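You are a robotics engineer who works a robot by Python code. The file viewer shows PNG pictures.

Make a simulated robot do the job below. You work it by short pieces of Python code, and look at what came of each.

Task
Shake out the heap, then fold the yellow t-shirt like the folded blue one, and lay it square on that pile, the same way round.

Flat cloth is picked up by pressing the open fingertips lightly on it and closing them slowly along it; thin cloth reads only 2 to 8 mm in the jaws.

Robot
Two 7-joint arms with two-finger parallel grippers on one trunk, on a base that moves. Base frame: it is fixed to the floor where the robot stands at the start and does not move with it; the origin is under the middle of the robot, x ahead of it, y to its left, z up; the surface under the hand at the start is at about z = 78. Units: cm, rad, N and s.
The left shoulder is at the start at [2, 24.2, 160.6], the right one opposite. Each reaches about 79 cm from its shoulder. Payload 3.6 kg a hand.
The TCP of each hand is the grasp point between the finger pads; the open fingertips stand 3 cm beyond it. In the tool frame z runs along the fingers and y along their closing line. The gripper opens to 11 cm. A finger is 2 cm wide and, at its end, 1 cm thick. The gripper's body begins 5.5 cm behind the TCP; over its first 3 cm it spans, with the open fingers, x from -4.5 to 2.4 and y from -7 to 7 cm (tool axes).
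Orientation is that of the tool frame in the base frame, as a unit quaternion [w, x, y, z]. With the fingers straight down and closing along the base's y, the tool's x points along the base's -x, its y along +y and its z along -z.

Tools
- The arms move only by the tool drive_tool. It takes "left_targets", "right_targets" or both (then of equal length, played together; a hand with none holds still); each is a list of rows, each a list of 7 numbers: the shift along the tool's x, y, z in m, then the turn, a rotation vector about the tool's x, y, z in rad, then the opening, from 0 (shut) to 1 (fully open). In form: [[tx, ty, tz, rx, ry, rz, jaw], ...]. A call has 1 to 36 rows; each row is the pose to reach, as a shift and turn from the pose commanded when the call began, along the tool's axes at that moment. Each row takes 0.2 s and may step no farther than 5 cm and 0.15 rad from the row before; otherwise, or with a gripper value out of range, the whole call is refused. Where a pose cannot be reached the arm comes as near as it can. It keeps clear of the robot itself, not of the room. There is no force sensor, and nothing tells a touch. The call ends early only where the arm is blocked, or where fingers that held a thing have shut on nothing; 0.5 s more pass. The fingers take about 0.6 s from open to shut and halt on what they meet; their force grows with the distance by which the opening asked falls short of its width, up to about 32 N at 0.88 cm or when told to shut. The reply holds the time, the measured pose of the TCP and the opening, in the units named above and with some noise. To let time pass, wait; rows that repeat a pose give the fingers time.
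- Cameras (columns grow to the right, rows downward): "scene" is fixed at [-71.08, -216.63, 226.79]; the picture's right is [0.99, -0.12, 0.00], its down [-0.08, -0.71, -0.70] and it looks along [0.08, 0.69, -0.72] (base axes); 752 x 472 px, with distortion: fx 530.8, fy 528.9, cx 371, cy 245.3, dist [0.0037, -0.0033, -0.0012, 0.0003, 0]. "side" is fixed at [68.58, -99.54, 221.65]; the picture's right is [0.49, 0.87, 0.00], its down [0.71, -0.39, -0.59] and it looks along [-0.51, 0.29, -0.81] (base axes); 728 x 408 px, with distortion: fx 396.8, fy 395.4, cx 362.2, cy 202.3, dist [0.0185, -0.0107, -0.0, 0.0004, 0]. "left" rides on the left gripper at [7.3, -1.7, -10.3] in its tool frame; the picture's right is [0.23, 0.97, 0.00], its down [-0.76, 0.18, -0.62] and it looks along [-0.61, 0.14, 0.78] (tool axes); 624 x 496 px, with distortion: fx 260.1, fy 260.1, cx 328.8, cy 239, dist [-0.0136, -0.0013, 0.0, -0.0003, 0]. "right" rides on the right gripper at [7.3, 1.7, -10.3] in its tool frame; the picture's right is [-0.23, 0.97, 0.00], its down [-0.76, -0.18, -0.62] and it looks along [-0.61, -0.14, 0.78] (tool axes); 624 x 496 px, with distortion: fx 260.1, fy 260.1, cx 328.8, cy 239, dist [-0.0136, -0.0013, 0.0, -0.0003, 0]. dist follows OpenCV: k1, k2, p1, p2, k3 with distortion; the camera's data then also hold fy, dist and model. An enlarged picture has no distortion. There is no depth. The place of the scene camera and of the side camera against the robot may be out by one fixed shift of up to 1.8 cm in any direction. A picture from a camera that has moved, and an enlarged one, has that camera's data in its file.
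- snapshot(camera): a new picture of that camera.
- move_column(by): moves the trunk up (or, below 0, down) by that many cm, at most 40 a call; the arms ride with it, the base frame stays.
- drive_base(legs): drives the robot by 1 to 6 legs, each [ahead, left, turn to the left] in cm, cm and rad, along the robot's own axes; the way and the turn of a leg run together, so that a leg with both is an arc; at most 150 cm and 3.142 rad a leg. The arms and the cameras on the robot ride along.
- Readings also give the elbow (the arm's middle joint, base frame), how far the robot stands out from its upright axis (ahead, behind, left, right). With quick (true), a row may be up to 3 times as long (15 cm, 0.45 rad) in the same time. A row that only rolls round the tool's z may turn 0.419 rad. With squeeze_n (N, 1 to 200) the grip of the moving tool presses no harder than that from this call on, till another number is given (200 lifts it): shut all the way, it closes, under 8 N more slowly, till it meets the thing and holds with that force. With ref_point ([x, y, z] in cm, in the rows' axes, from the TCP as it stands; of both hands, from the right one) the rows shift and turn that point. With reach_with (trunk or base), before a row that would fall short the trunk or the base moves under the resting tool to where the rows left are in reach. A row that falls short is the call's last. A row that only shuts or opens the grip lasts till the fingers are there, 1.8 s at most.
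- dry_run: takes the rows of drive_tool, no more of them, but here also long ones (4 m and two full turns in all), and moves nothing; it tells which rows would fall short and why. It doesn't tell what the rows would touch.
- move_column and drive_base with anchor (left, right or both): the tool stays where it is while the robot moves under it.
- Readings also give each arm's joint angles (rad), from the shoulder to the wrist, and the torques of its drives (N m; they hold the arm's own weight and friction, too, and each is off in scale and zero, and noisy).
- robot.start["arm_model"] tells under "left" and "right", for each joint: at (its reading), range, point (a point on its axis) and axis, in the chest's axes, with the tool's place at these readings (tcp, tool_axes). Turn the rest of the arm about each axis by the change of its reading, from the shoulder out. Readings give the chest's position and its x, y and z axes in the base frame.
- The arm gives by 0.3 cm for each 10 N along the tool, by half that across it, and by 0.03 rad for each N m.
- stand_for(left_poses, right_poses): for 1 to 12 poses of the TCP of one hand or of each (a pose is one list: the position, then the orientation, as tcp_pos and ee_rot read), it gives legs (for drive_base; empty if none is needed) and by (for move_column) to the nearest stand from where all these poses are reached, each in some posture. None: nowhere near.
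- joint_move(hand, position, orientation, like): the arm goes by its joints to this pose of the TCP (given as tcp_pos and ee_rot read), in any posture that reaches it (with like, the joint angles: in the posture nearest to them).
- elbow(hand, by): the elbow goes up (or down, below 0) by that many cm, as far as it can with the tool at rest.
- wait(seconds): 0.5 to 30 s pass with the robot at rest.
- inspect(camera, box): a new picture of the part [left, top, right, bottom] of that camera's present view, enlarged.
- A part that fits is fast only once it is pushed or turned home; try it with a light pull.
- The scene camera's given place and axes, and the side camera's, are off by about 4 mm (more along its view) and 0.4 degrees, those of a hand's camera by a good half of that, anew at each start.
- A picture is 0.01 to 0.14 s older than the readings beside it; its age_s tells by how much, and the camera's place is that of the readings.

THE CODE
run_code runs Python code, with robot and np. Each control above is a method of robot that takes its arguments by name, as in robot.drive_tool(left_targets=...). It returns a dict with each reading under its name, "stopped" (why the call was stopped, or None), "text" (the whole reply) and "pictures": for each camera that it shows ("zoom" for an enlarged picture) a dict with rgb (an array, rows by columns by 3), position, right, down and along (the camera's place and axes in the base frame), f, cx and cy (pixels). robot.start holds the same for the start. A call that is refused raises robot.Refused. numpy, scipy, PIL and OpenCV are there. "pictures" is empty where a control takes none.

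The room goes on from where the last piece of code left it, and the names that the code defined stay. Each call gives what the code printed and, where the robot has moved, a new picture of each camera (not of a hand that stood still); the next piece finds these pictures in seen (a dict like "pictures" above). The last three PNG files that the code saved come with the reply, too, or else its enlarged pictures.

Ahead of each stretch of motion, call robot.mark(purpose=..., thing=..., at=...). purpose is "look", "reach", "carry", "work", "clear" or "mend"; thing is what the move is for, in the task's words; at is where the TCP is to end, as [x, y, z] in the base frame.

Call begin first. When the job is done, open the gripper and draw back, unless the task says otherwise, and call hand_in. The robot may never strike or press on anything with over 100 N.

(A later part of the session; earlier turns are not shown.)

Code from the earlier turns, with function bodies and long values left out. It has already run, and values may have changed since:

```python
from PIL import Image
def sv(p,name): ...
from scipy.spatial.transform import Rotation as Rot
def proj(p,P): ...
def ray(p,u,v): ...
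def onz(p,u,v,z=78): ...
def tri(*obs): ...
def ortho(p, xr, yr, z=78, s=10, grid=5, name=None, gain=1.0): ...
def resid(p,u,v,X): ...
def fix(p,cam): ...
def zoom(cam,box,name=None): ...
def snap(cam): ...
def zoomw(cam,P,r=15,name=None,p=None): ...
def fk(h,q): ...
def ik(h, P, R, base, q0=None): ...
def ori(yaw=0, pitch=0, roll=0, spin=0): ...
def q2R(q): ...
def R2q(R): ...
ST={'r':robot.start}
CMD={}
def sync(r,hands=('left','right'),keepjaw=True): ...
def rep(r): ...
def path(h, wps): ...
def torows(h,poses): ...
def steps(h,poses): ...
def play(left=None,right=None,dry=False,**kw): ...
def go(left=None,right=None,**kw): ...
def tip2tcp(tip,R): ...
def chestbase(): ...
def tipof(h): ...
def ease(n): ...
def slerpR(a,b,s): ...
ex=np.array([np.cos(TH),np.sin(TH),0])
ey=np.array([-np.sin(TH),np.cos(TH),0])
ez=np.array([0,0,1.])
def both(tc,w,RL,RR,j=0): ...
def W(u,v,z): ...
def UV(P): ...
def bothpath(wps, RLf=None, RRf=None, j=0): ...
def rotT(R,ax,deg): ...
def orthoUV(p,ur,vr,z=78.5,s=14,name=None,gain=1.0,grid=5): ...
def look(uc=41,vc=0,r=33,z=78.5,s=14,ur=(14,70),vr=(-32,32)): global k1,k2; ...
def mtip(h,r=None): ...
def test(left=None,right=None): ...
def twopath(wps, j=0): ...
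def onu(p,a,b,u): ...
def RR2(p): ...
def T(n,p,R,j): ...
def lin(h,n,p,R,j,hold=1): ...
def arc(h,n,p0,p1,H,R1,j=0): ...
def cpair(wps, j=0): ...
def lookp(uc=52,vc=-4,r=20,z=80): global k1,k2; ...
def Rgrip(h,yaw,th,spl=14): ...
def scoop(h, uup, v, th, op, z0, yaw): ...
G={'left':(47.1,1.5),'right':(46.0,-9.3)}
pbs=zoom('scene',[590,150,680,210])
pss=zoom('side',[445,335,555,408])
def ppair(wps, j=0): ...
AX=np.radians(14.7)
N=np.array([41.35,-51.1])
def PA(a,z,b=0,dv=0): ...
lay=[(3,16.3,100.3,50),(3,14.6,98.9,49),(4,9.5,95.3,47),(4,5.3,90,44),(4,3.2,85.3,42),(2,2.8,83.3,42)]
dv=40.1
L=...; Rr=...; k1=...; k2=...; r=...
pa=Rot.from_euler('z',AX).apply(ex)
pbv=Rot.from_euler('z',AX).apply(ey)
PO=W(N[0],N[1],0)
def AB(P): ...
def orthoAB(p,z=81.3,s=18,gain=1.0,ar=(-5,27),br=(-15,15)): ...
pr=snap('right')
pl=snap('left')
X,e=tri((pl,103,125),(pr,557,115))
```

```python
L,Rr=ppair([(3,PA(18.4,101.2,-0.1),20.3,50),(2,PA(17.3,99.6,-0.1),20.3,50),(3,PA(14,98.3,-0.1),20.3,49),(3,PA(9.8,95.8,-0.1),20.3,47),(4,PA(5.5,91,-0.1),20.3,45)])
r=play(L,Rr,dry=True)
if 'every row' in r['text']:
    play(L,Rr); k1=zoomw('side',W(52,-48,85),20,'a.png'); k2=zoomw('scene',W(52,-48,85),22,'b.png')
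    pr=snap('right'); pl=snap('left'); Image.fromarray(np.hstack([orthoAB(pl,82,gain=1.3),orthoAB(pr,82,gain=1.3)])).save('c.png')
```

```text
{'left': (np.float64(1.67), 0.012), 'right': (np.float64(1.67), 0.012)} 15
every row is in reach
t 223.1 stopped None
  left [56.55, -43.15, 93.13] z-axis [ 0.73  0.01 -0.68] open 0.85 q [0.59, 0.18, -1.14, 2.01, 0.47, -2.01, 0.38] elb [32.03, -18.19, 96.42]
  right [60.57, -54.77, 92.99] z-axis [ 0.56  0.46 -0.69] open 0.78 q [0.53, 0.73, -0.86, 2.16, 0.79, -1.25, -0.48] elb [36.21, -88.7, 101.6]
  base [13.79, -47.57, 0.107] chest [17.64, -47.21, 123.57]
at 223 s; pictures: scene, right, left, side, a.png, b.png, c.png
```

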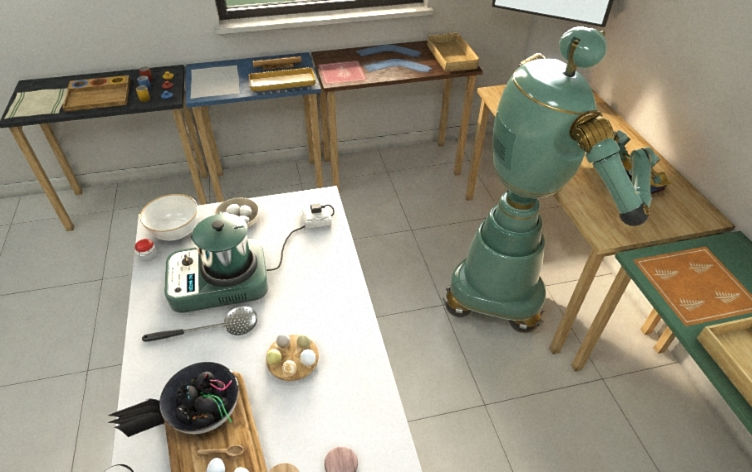

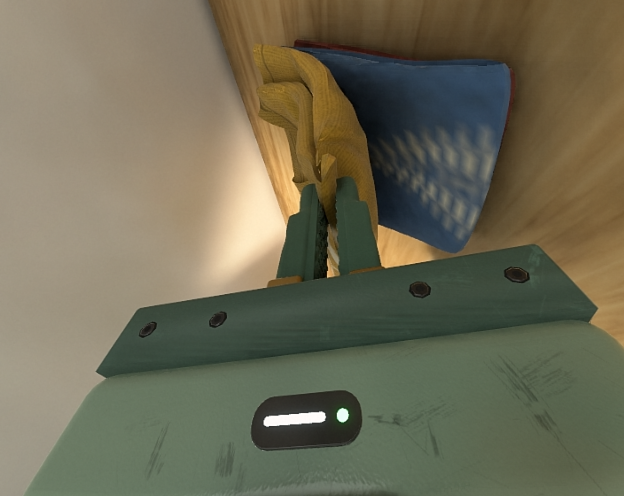

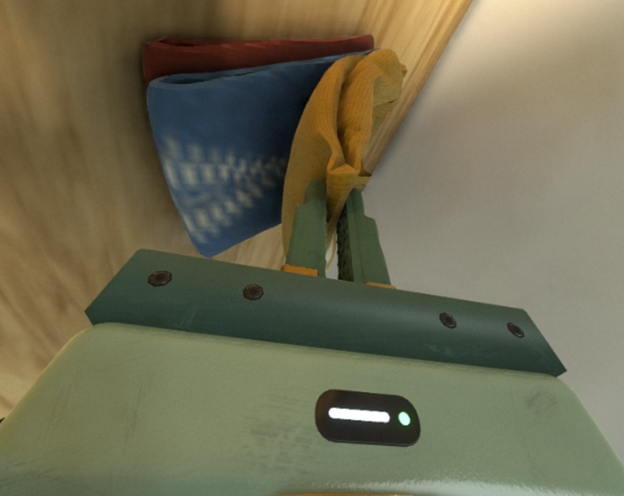

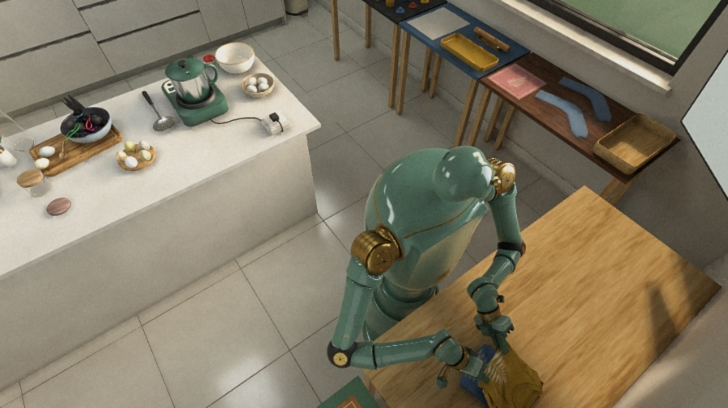

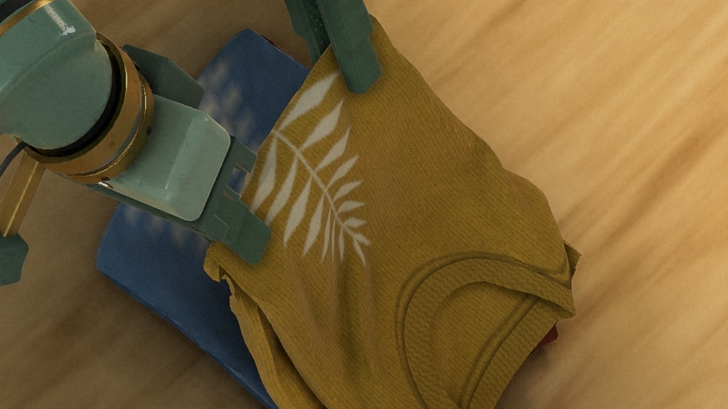

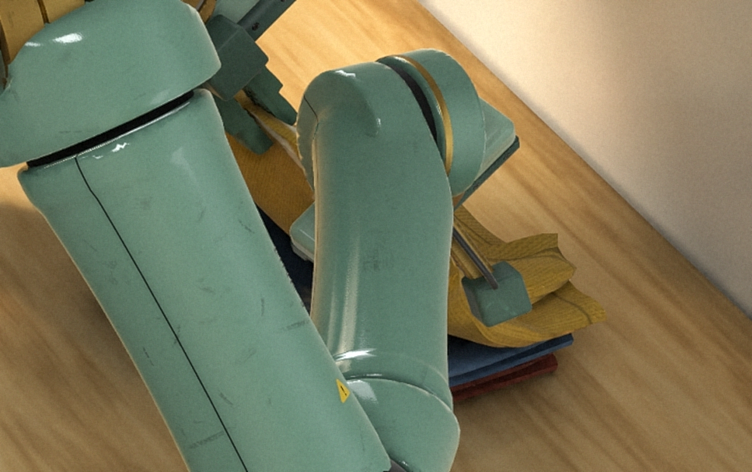

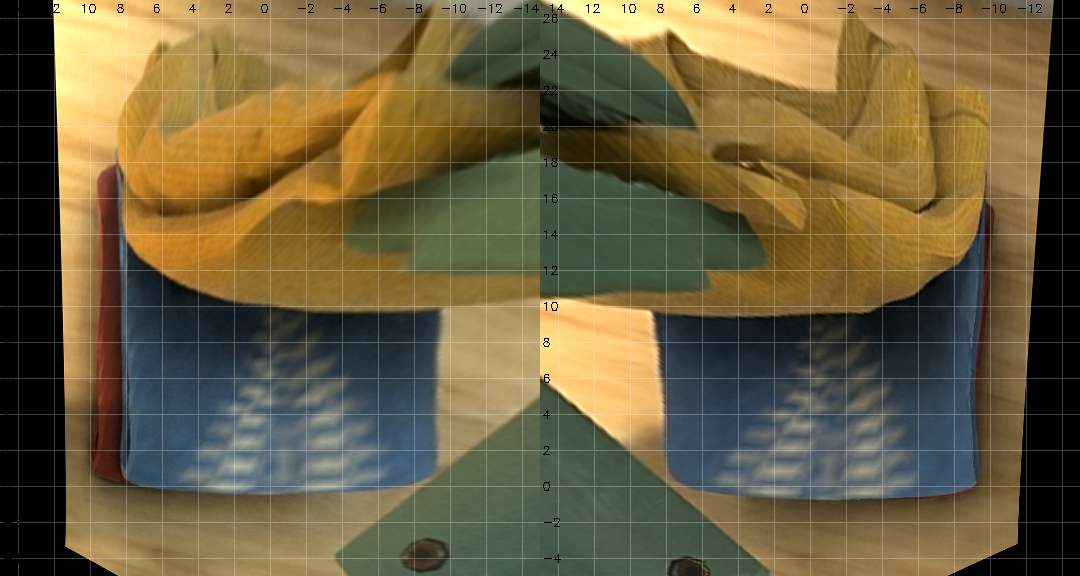

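```python
L,Rr=ppair([(4,PA(3.3,86.6,-0.3),20.3,44),(4,PA(2.6,83.7,-0.4),20.3,44)])
r=play(L,Rr,dry=True)
if 'every row' in r['text']:
    play(L,Rr); print([ (np.array(ST['r'][h+'_tcp_pos'])-CMD[h][0]).round(2) for h in G])
    k1=zoomw('side',W(52,-48,83),20,'a.png'); k2=zoomw('scene',W(52,-48,83),20,'b.png')
    Image.fromarray(np.hstack([orthoAB(k1,83.5,gain=1.4),orthoAB(pss,81.3,gain=1.3)])).save('c.png')
```

```text
{'left': (np.float64(1.42), 0.004), 'right': (np.float64(1.42), 0.004)} 8
every row is in reach
t 225.2 stopped None
  left [53.98, -44.43, 86.0] z-axis [ 0.72  0.01 -0.69] open 0.85 q [0.55, 0.21, -1.29, 1.89, 0.31, -1.83, 0.46] elb [30.3, -17.59, 95.51]
  right [57.96, -56.07, 85.79] z-axis [ 0.55  0.46 -0.69] open 0.78 q [0.36, 0.74, -0.88, 2.08, 0.57, -1.03, -0.55] elb [32.19, -89.42, 99.99]
  base [13.79, -47.57, 0.107] chest [17.61, -47.2, 123.56]
[array([-0.11, -0.02,  0.11]), array([-0.11, -0.02,  0.1 ])]
at 225 s; pictures: scene, right, left, side, a.png, b.png, c.png
```

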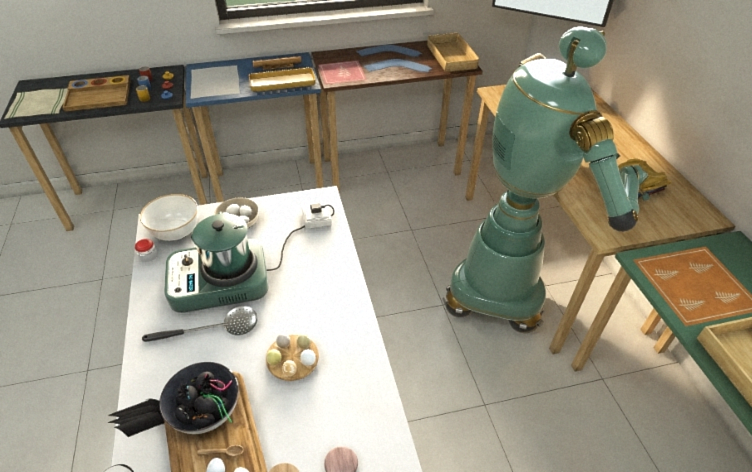

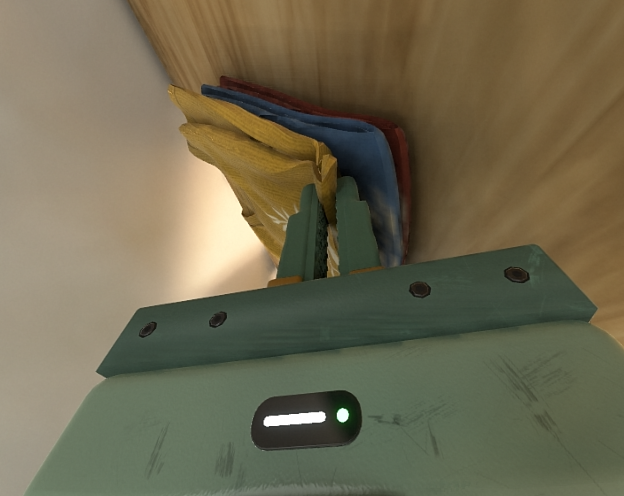

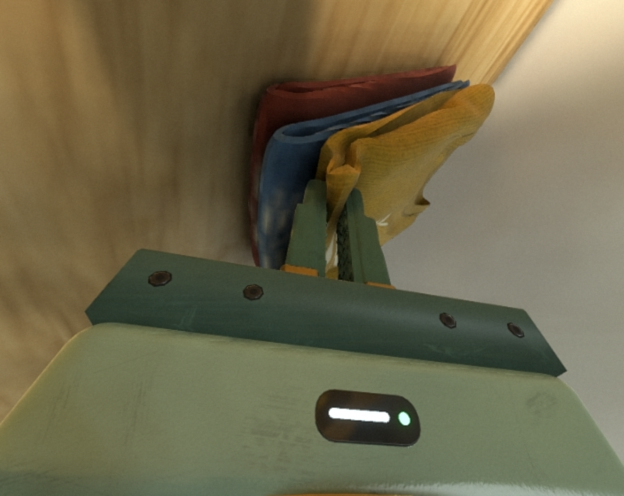

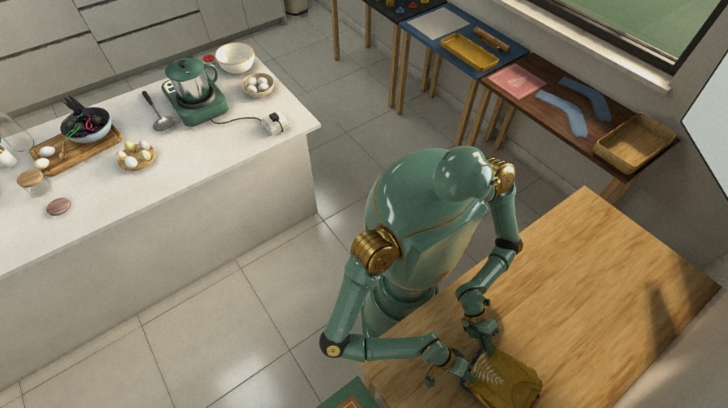

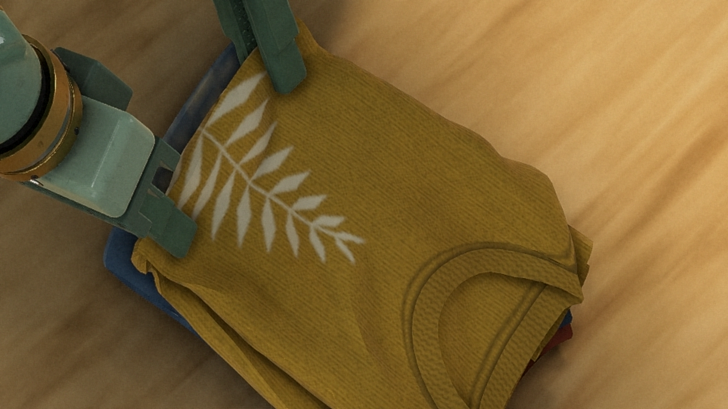

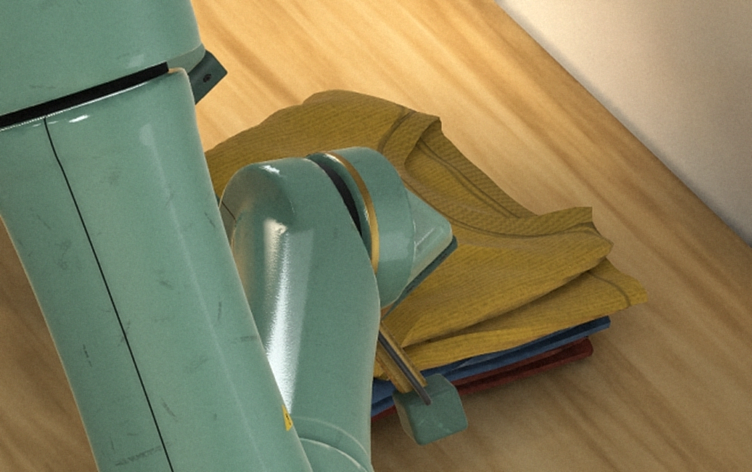

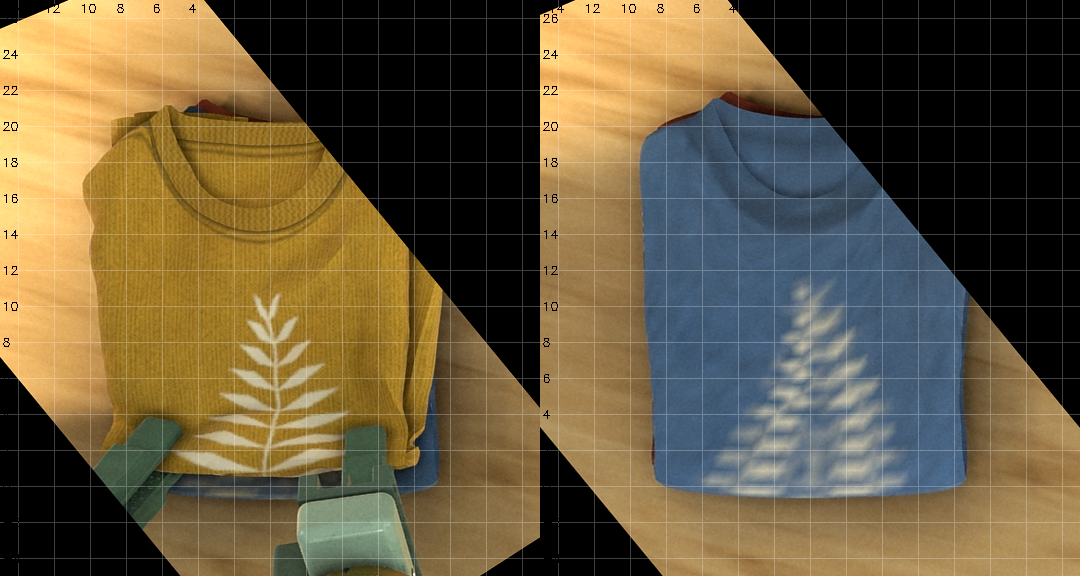

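```python
L,Rr=ppair([(2,PA(2.0,83.6,-0.4),20.3,44)])
robot.mark(purpose='clear',thing='folded yellow t-shirt',at=PA(-4,92,-6))
def rel(h,n,op1,da,dz,th):
    p0=tipof(h); return None
base_L,base_R=L[-1],Rr[-1]
out={}
for h,pth in (('left',L),('right',Rr)):
    p,R,_=pth[-1]; tip=p+3*R[:,2]; rows=list(pth)
    t=np.radians(44)
    for i in range(1,7):
        op=0.85+(4.2-0.85)*i/6; d=(op-0.85)/2
        c=tip-pa*d*np.cos(t)*1.15+ez*(d*np.sin(t)+0.05*i)
        rows.append([c-3*R[:,2],R,op/11])
    for i,(da,dz) in enumerate([(-0.8,0.8),(-1.6,2.0),(-2.2,3.4),(-2.5,4.6)]):
        rows.append([c+pa*da+ez*dz-3*R[:,2],R,4.2/11])
    out[h]=rows
r=play(out['left'],out['right'],dry=True)
if 'every row' in r['text']:
    play(out['left'],out['right'])
    k1=zoomw('side',W(50,-49,83),18,'a.png'); kL=zoom('left',[230,20,560,280],'b.png'); kR=zoom('right',[110,20,440,280],'c.png')
```

```text
{'left': (np.float64(1.52), 0.0), 'right': (np.float64(1.52), 0.0)} 12
left hand would fall short: row 11, 12 (row 11: the arm would meet the robot's body; short by 0.4 cm and 0.0 rad; the last pose is in reach with the trunk moved by 5.0 cm; with reach_with the robot looks for a place from which the rows are in reach)
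at 225 s; pictures: scene, side
```

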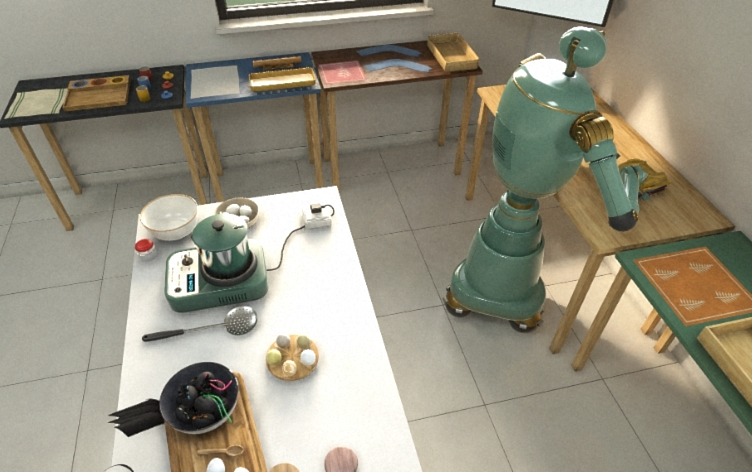

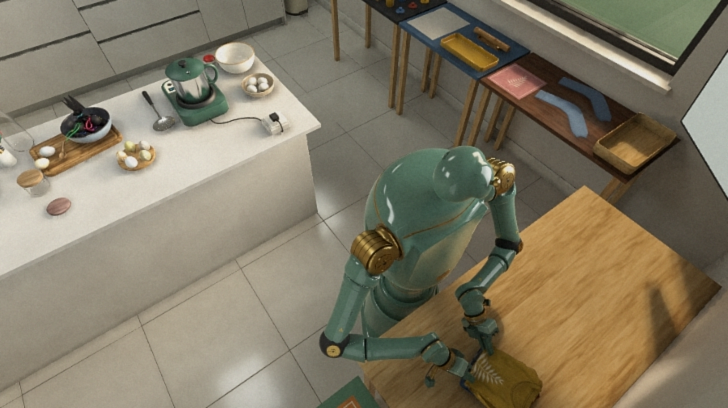

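```python
out={}
for h,pth in (('left',L),('right',Rr)):
    p,R,_=pth[-1]; tip=p+3*R[:,2]; rows=list(pth)
    t=np.radians(44)
    for i in range(1,7):
        op=0.85+(4.2-0.85)*i/6; d=(op-0.85)/2
        c=tip-pa*d*np.cos(t)*1.15+ez*(d*np.sin(t)+0.05*i)
        rows.append([c-3*R[:,2],R,op/11])
    for da,dz,th in [(-0.6,0.7,41),(-1.0,1.7,36),(-1.1,2.9,31),(-1.0,4.0,26),(-0.8,4.8,22)]:
        R2=Rgrip(h,20.3,th); rows.append([c+pa*da+ez*dz-3*R2[:,2],R2,4.2/11])
    out[h]=rows
r=play(out['left'],out['right'],dry=True)
if 'every row' in r['text']:
    play(out['left'],out['right'])
    k1=zoomw('side',W(50,-49,83),18,'a.png'); kL=zoom('left',[230,20,560,280],'b.png'); kR=zoom('right',[110,20,440,280],'c.png')
```

```text
{'left': (np.float64(1.34), 0.087), 'right': (np.float64(1.34), 0.087)} 13
every row is in reach
t 228.6 stopped None
  left [52.3, -45.15, 92.7] z-axis [ 0.42 -0.1  -0.9 ] open 4.18 q [0.42, -0.02, -0.86, 2.03, 0.89, -2.37, 0.4] elb [28.61, -24.5, 94.29]
  right [56.24, -56.78, 92.46] z-axis [ 0.26  0.35 -0.9 ] open 4.22 q [0.67, 0.76, -0.89, 2.18, 1.33, -1.67, -0.27] elb [38.91, -89.0, 103.8]
  base [13.79, -47.57, 0.107] chest [17.66, -47.22, 123.48]
at 229 s; pictures: scene, right, left, side, a.png, b.png, c.png
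```

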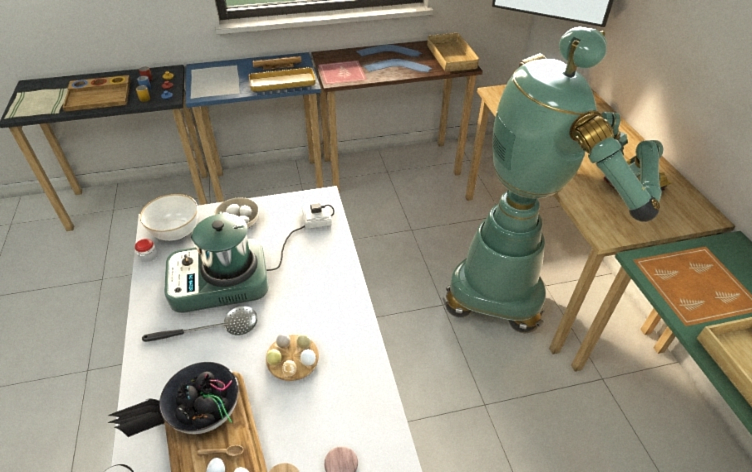

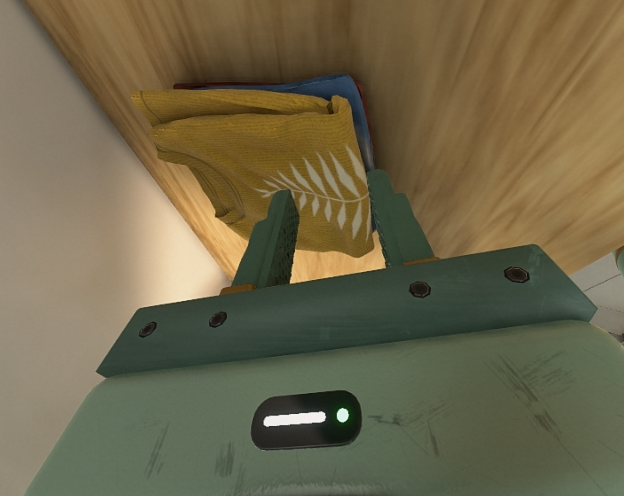

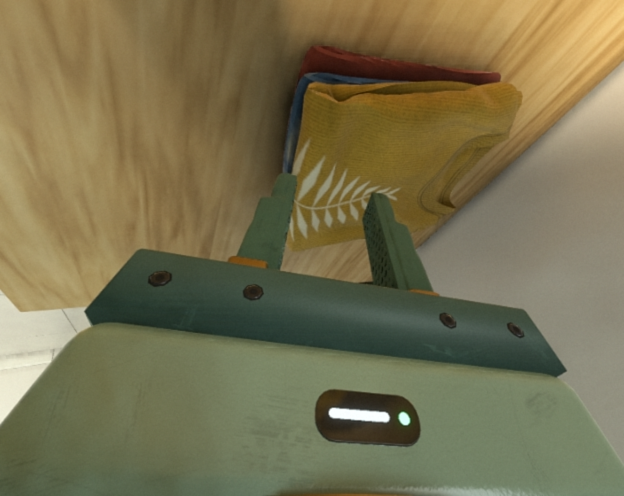

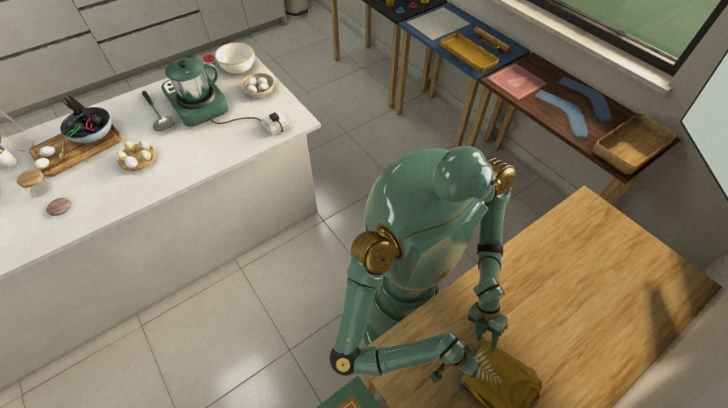

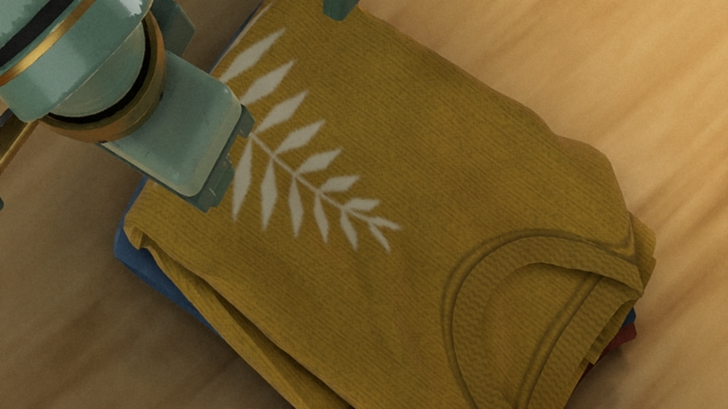

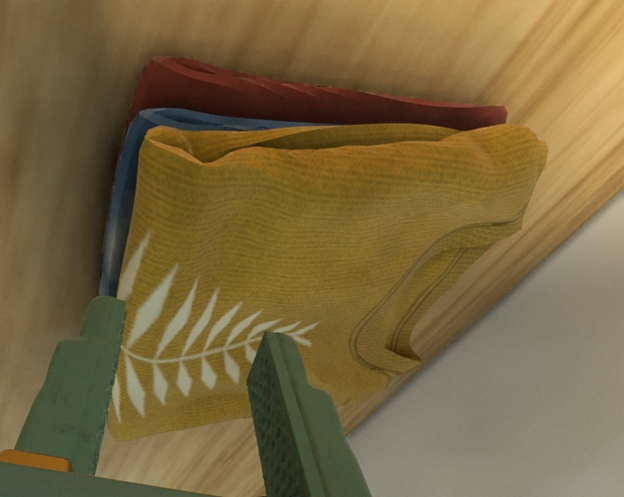

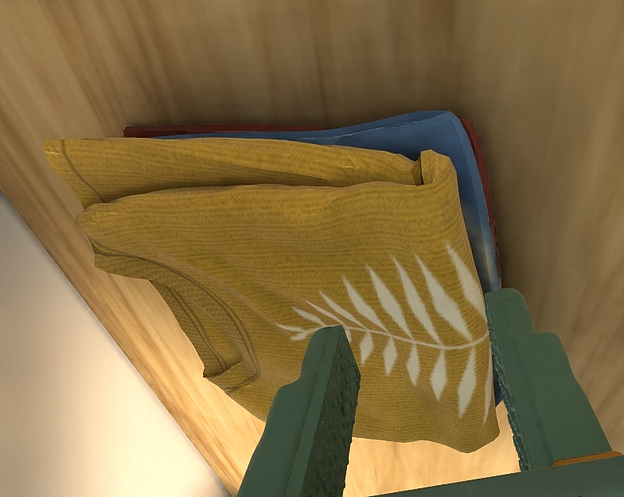

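```python
for nm,o in [('fern tip',((kL,317,324),(kR,277,325),(k1,388,250))),('fern base',((kL,122,348),(kR,487,340))),('neckL',((kL,522,228),(kR,204,375),(k1,642,293))),('neckR',((kL,420,363),(kR,95,266))),('noseR',((kR,432,152),(k1,126,232))),('noseL',((kL,150,129),(kR,498,432))),('front collar',((kL,352,345),(kR,258,362),(k1,450,275)))]:
    X,e=tri(*o); print(nm,AB(X),e)
print('hemR',AB(onz(kR,45,140,82.3)),'hemL',AB(onz(k1,655,235,82.3)))
Image.fromarray(np.hstack([orthoAB(k1,83.5,gain=1.4),orthoAB(pss,81.3,gain=1.3)])).save('c.png')
pr=snap('right'); pl=snap('left'); Image.fromarray(np.hstack([orthoAB(pl,82.6,gain=1.3),orthoAB(pr,82.3,gain=1.3)])).save('a.png')
```

```text
fern tip [10.49 -0.77 84.48] [0.2, 0.12, 0.26]
fern base [-0.57 -0.68 84.72] [0.39, 0.39]
neckL [20.62  5.1  84.25] [0.15, 0.2, 0.18]
neckR [20.67 -4.75 84.8 ] [0.16, 0.16]
noseR [ 0.11 -8.31 83.67] [0.3, 0.3]
noseL [-6.000e-02  8.270e+00  8.361e+01] [0.19, 0.19]
front collar [12.07 -0.29 86.26] [0.35, 0.81, 0.85]
hemR [ 20.32 -10.26  82.3 ] hemL [20.41  8.98 82.3 ]
at 229 s; pictures: c.png, a.png
```

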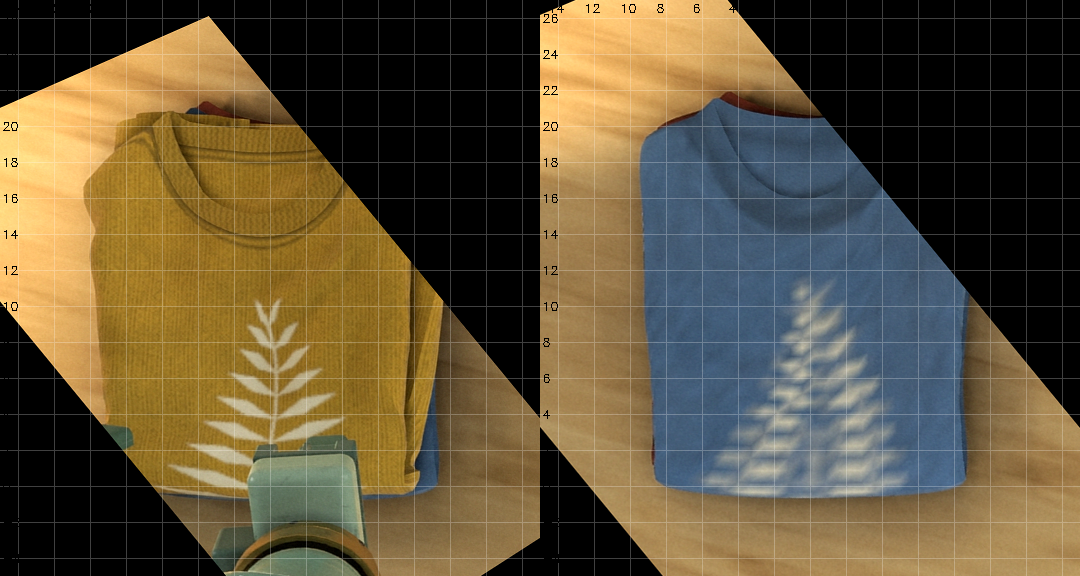

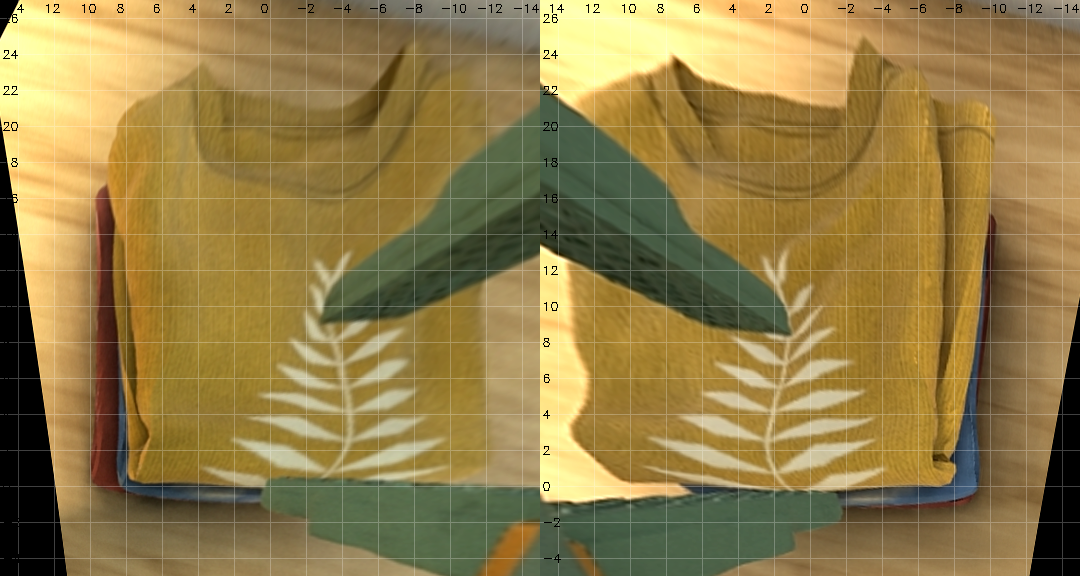

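```python
robot.mark(purpose='clear',thing='the pile',at=W(24,-60,112).round(1).tolist())
L=path('left',[(6,CMD['left'][0]+3*ez+6*ey,ori(12,24,-8,-90),1)])
Rr=path('right',[(6,CMD['right'][0]+3*ez-4*ey,ori(12,24,8,90),1)])
r=play(L,Rr,dry=True)
if 'every row' in r['text']:
    play(L,Rr)
    r=robot.move_column(by=18); rep(r)
    r=robot.drive_base(legs=[[-18,6,0]]); rep(r); sync(r)
    k1=zoomw('side',W(51,-48,83),19,'a.png'); k2=zoomw('scene',W(51,-48,82),19,'b.png')
    Image.fromarray(np.hstack([orthoAB(k2,83.5,gain=1.2),orthoAB(pbs,81.3,gain=1.1)])).save('c.png')
```

```text
{'left': (np.float64(1.12), 0.017), 'right': (np.float64(0.83), 0.043)} 6
every row is in reach
t 230.2 stopped None
  left [51.65, -39.16, 95.66] z-axis [ 0.42 -0.04 -0.91] open 10.99 q [0.35, -0.03, -0.69, 2.2, 1.08, -2.71, 0.36] elb [26.8, -24.71, 93.71]
  right [56.79, -60.77, 95.54] z-axis [ 0.37  0.21 -0.9 ] open 10.99 q [0.72, 0.83, -0.89, 2.29, 1.34, -1.85, 0.07] elb [39.2, -90.9, 106.0]
  base [13.79, -47.57, 0.107] chest [17.65, -47.23, 123.56]
t 232.9 stopped None
  left [51.67, -39.13, 113.59] z-axis [ 0.43 -0.04 -0.9 ] open 10.99 q [0.37, 0.03, -0.7, 2.1, 1.07, -2.57, 0.32] elb [26.6, -22.9, 113.0]
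  right [56.82, -60.78, 113.37] z-axis [ 0.37  0.21 -0.91] open 10.99 q [0.86, 0.87, -1.11, 2.17, 1.33, -1.66, 0.03] elb [38.8, -91.4, 127.8]
  base [13.79, -47.57, 0.107] chest [14.55, -47.55, 141.6]
t 235.1 stopped None
  left [33.19, -35.13, 113.63] z-axis [ 0.42 -0.04 -0.9 ] open 10.99 q [0.37, 0.02, -0.69, 2.1, 1.08, -2.58, 0.32] elb [8.0, -19.2, 112.99]
  right [38.39, -56.74, 113.41] z-axis [ 0.37  0.21 -0.9 ] open 10.99 q [0.86, 0.87, -1.11, 2.17, 1.33, -1.66, 0.03] elb [20.5, -87.49, 127.81]
  base [-4.82, -43.98, 0.11] chest [-3.91, -43.67, 141.55]
at 235 s; pictures: scene, right, left, side, a.png, b.png, c.png
```

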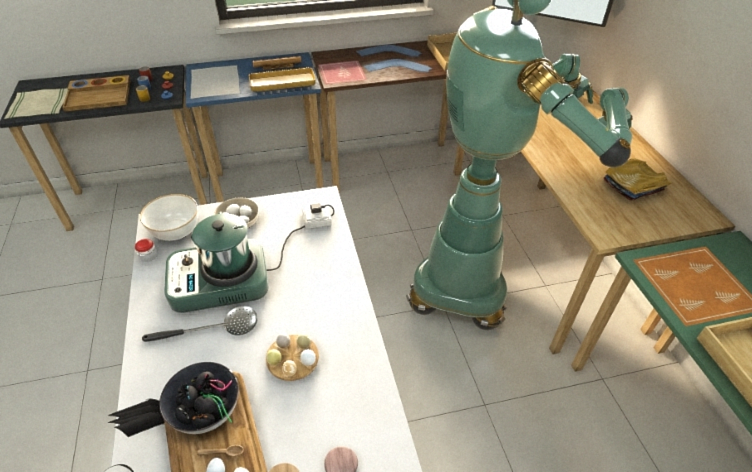

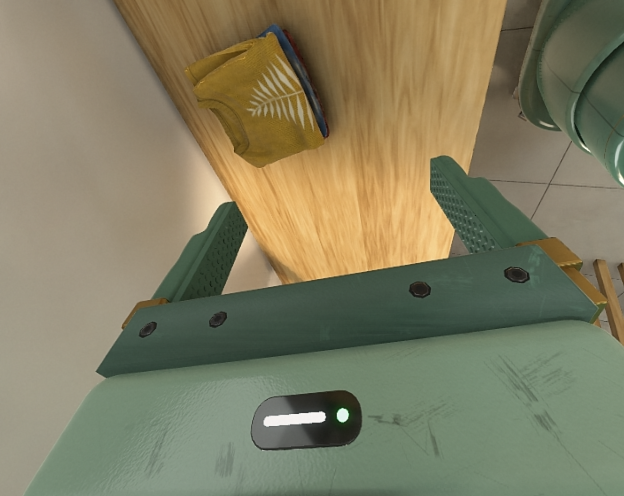

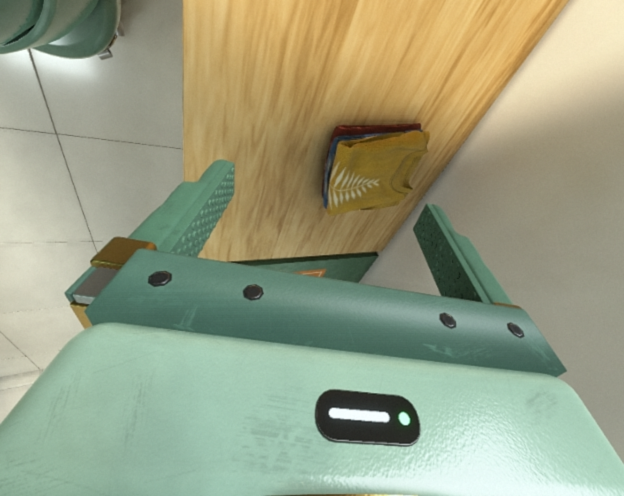

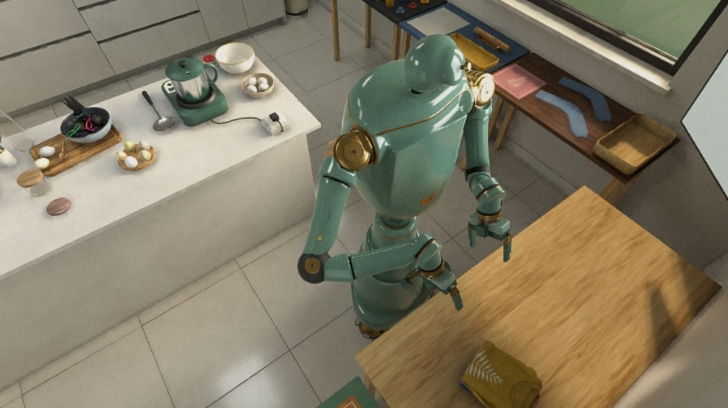

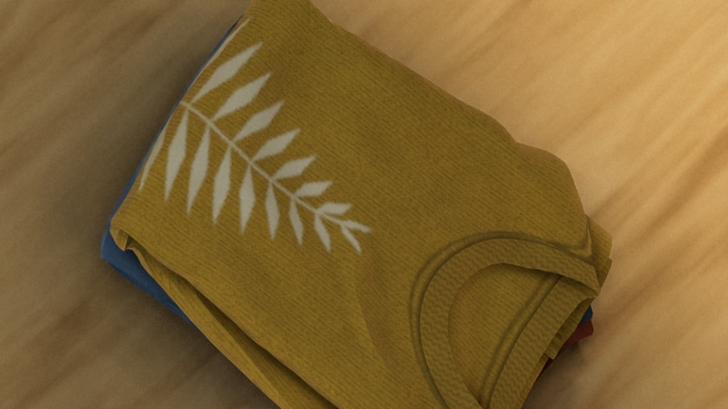

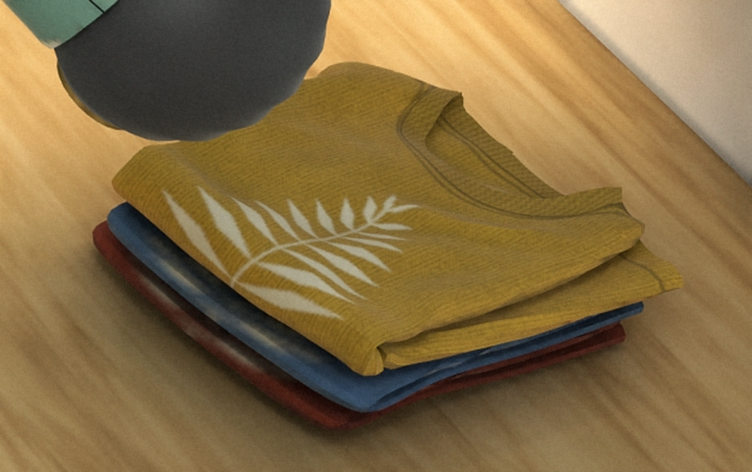

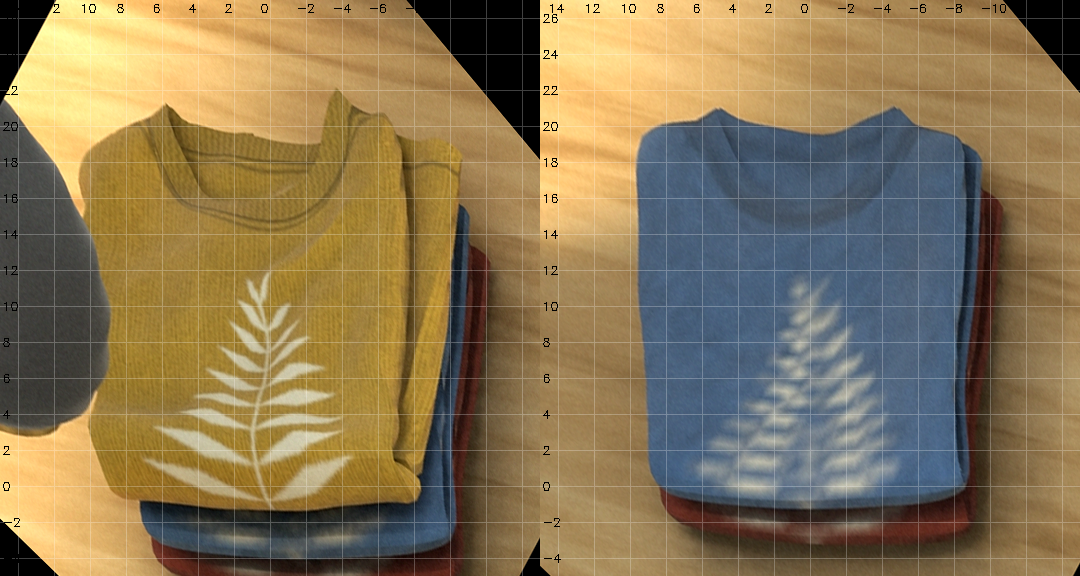

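```python
for nm,a,b in [('tip',(361,252),(420,206)),('leaf L1',(263,42),(163,190)),('leaf R1',(165,203),(340,319)),('leaf L2',(271,73),(198,186)),('leaf R2',(189,216),(352,302)),('leaf R3',(215,223),(365,296)),('base',(181,102),(232,287)),('neckL',(598,293),(462,93))]:
    X,e=tri((k1,*a),(k2,*b)); print(nm,AB(X),e)
now=zoom('scene',[590,150,680,210]); Image.fromarray(np.hstack([pbs['rgb'],now['rgb']])).save('a.png')
```

```text
tip [10.31 -0.92 84.73] [0.0, 0.0]
leaf L1 [ 1.09  6.18 83.76] [0.55, 0.55]
leaf R1 [ 1.31 -4.79 83.65] [0.14, 0.14]
leaf L2 [ 2.15  4.95 84.33] [0.72, 0.72]
leaf R2 [ 2.54 -4.46 83.87] [0.3, 0.3]
leaf R3 [ 3.85 -4.   83.58] [0.1, 0.1]
base [-0.56  0.28 82.91] [0.07, 0.07]
neckL [20.77  5.42 83.82] [0.02, 0.02]
at 235 s; pictures: a.png
```

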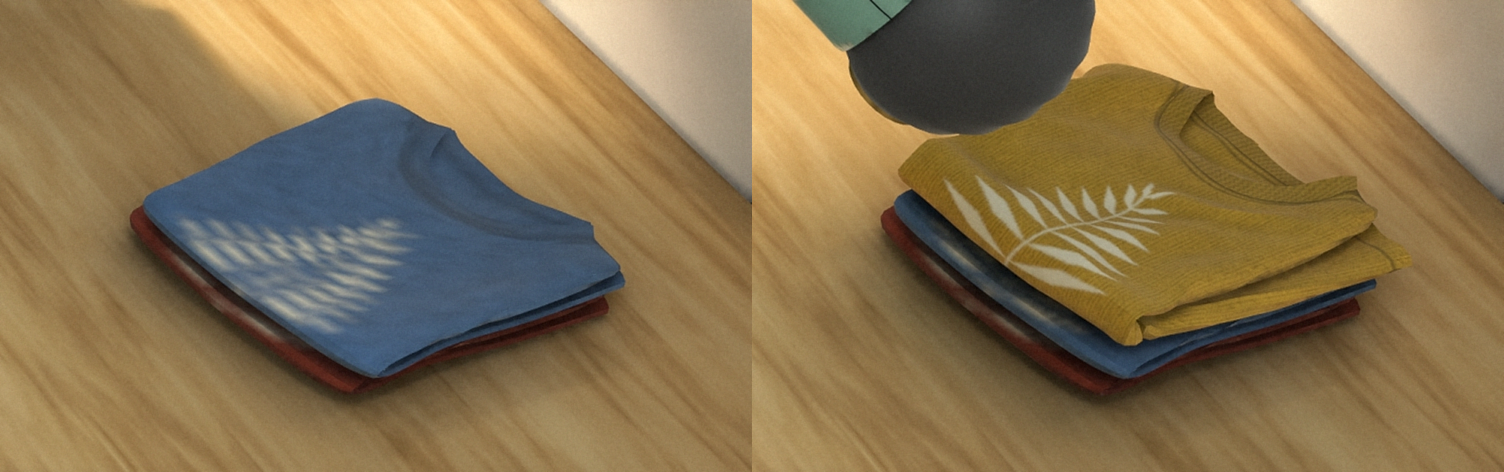

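Request:
hand_in()

```text
Handed in.
```

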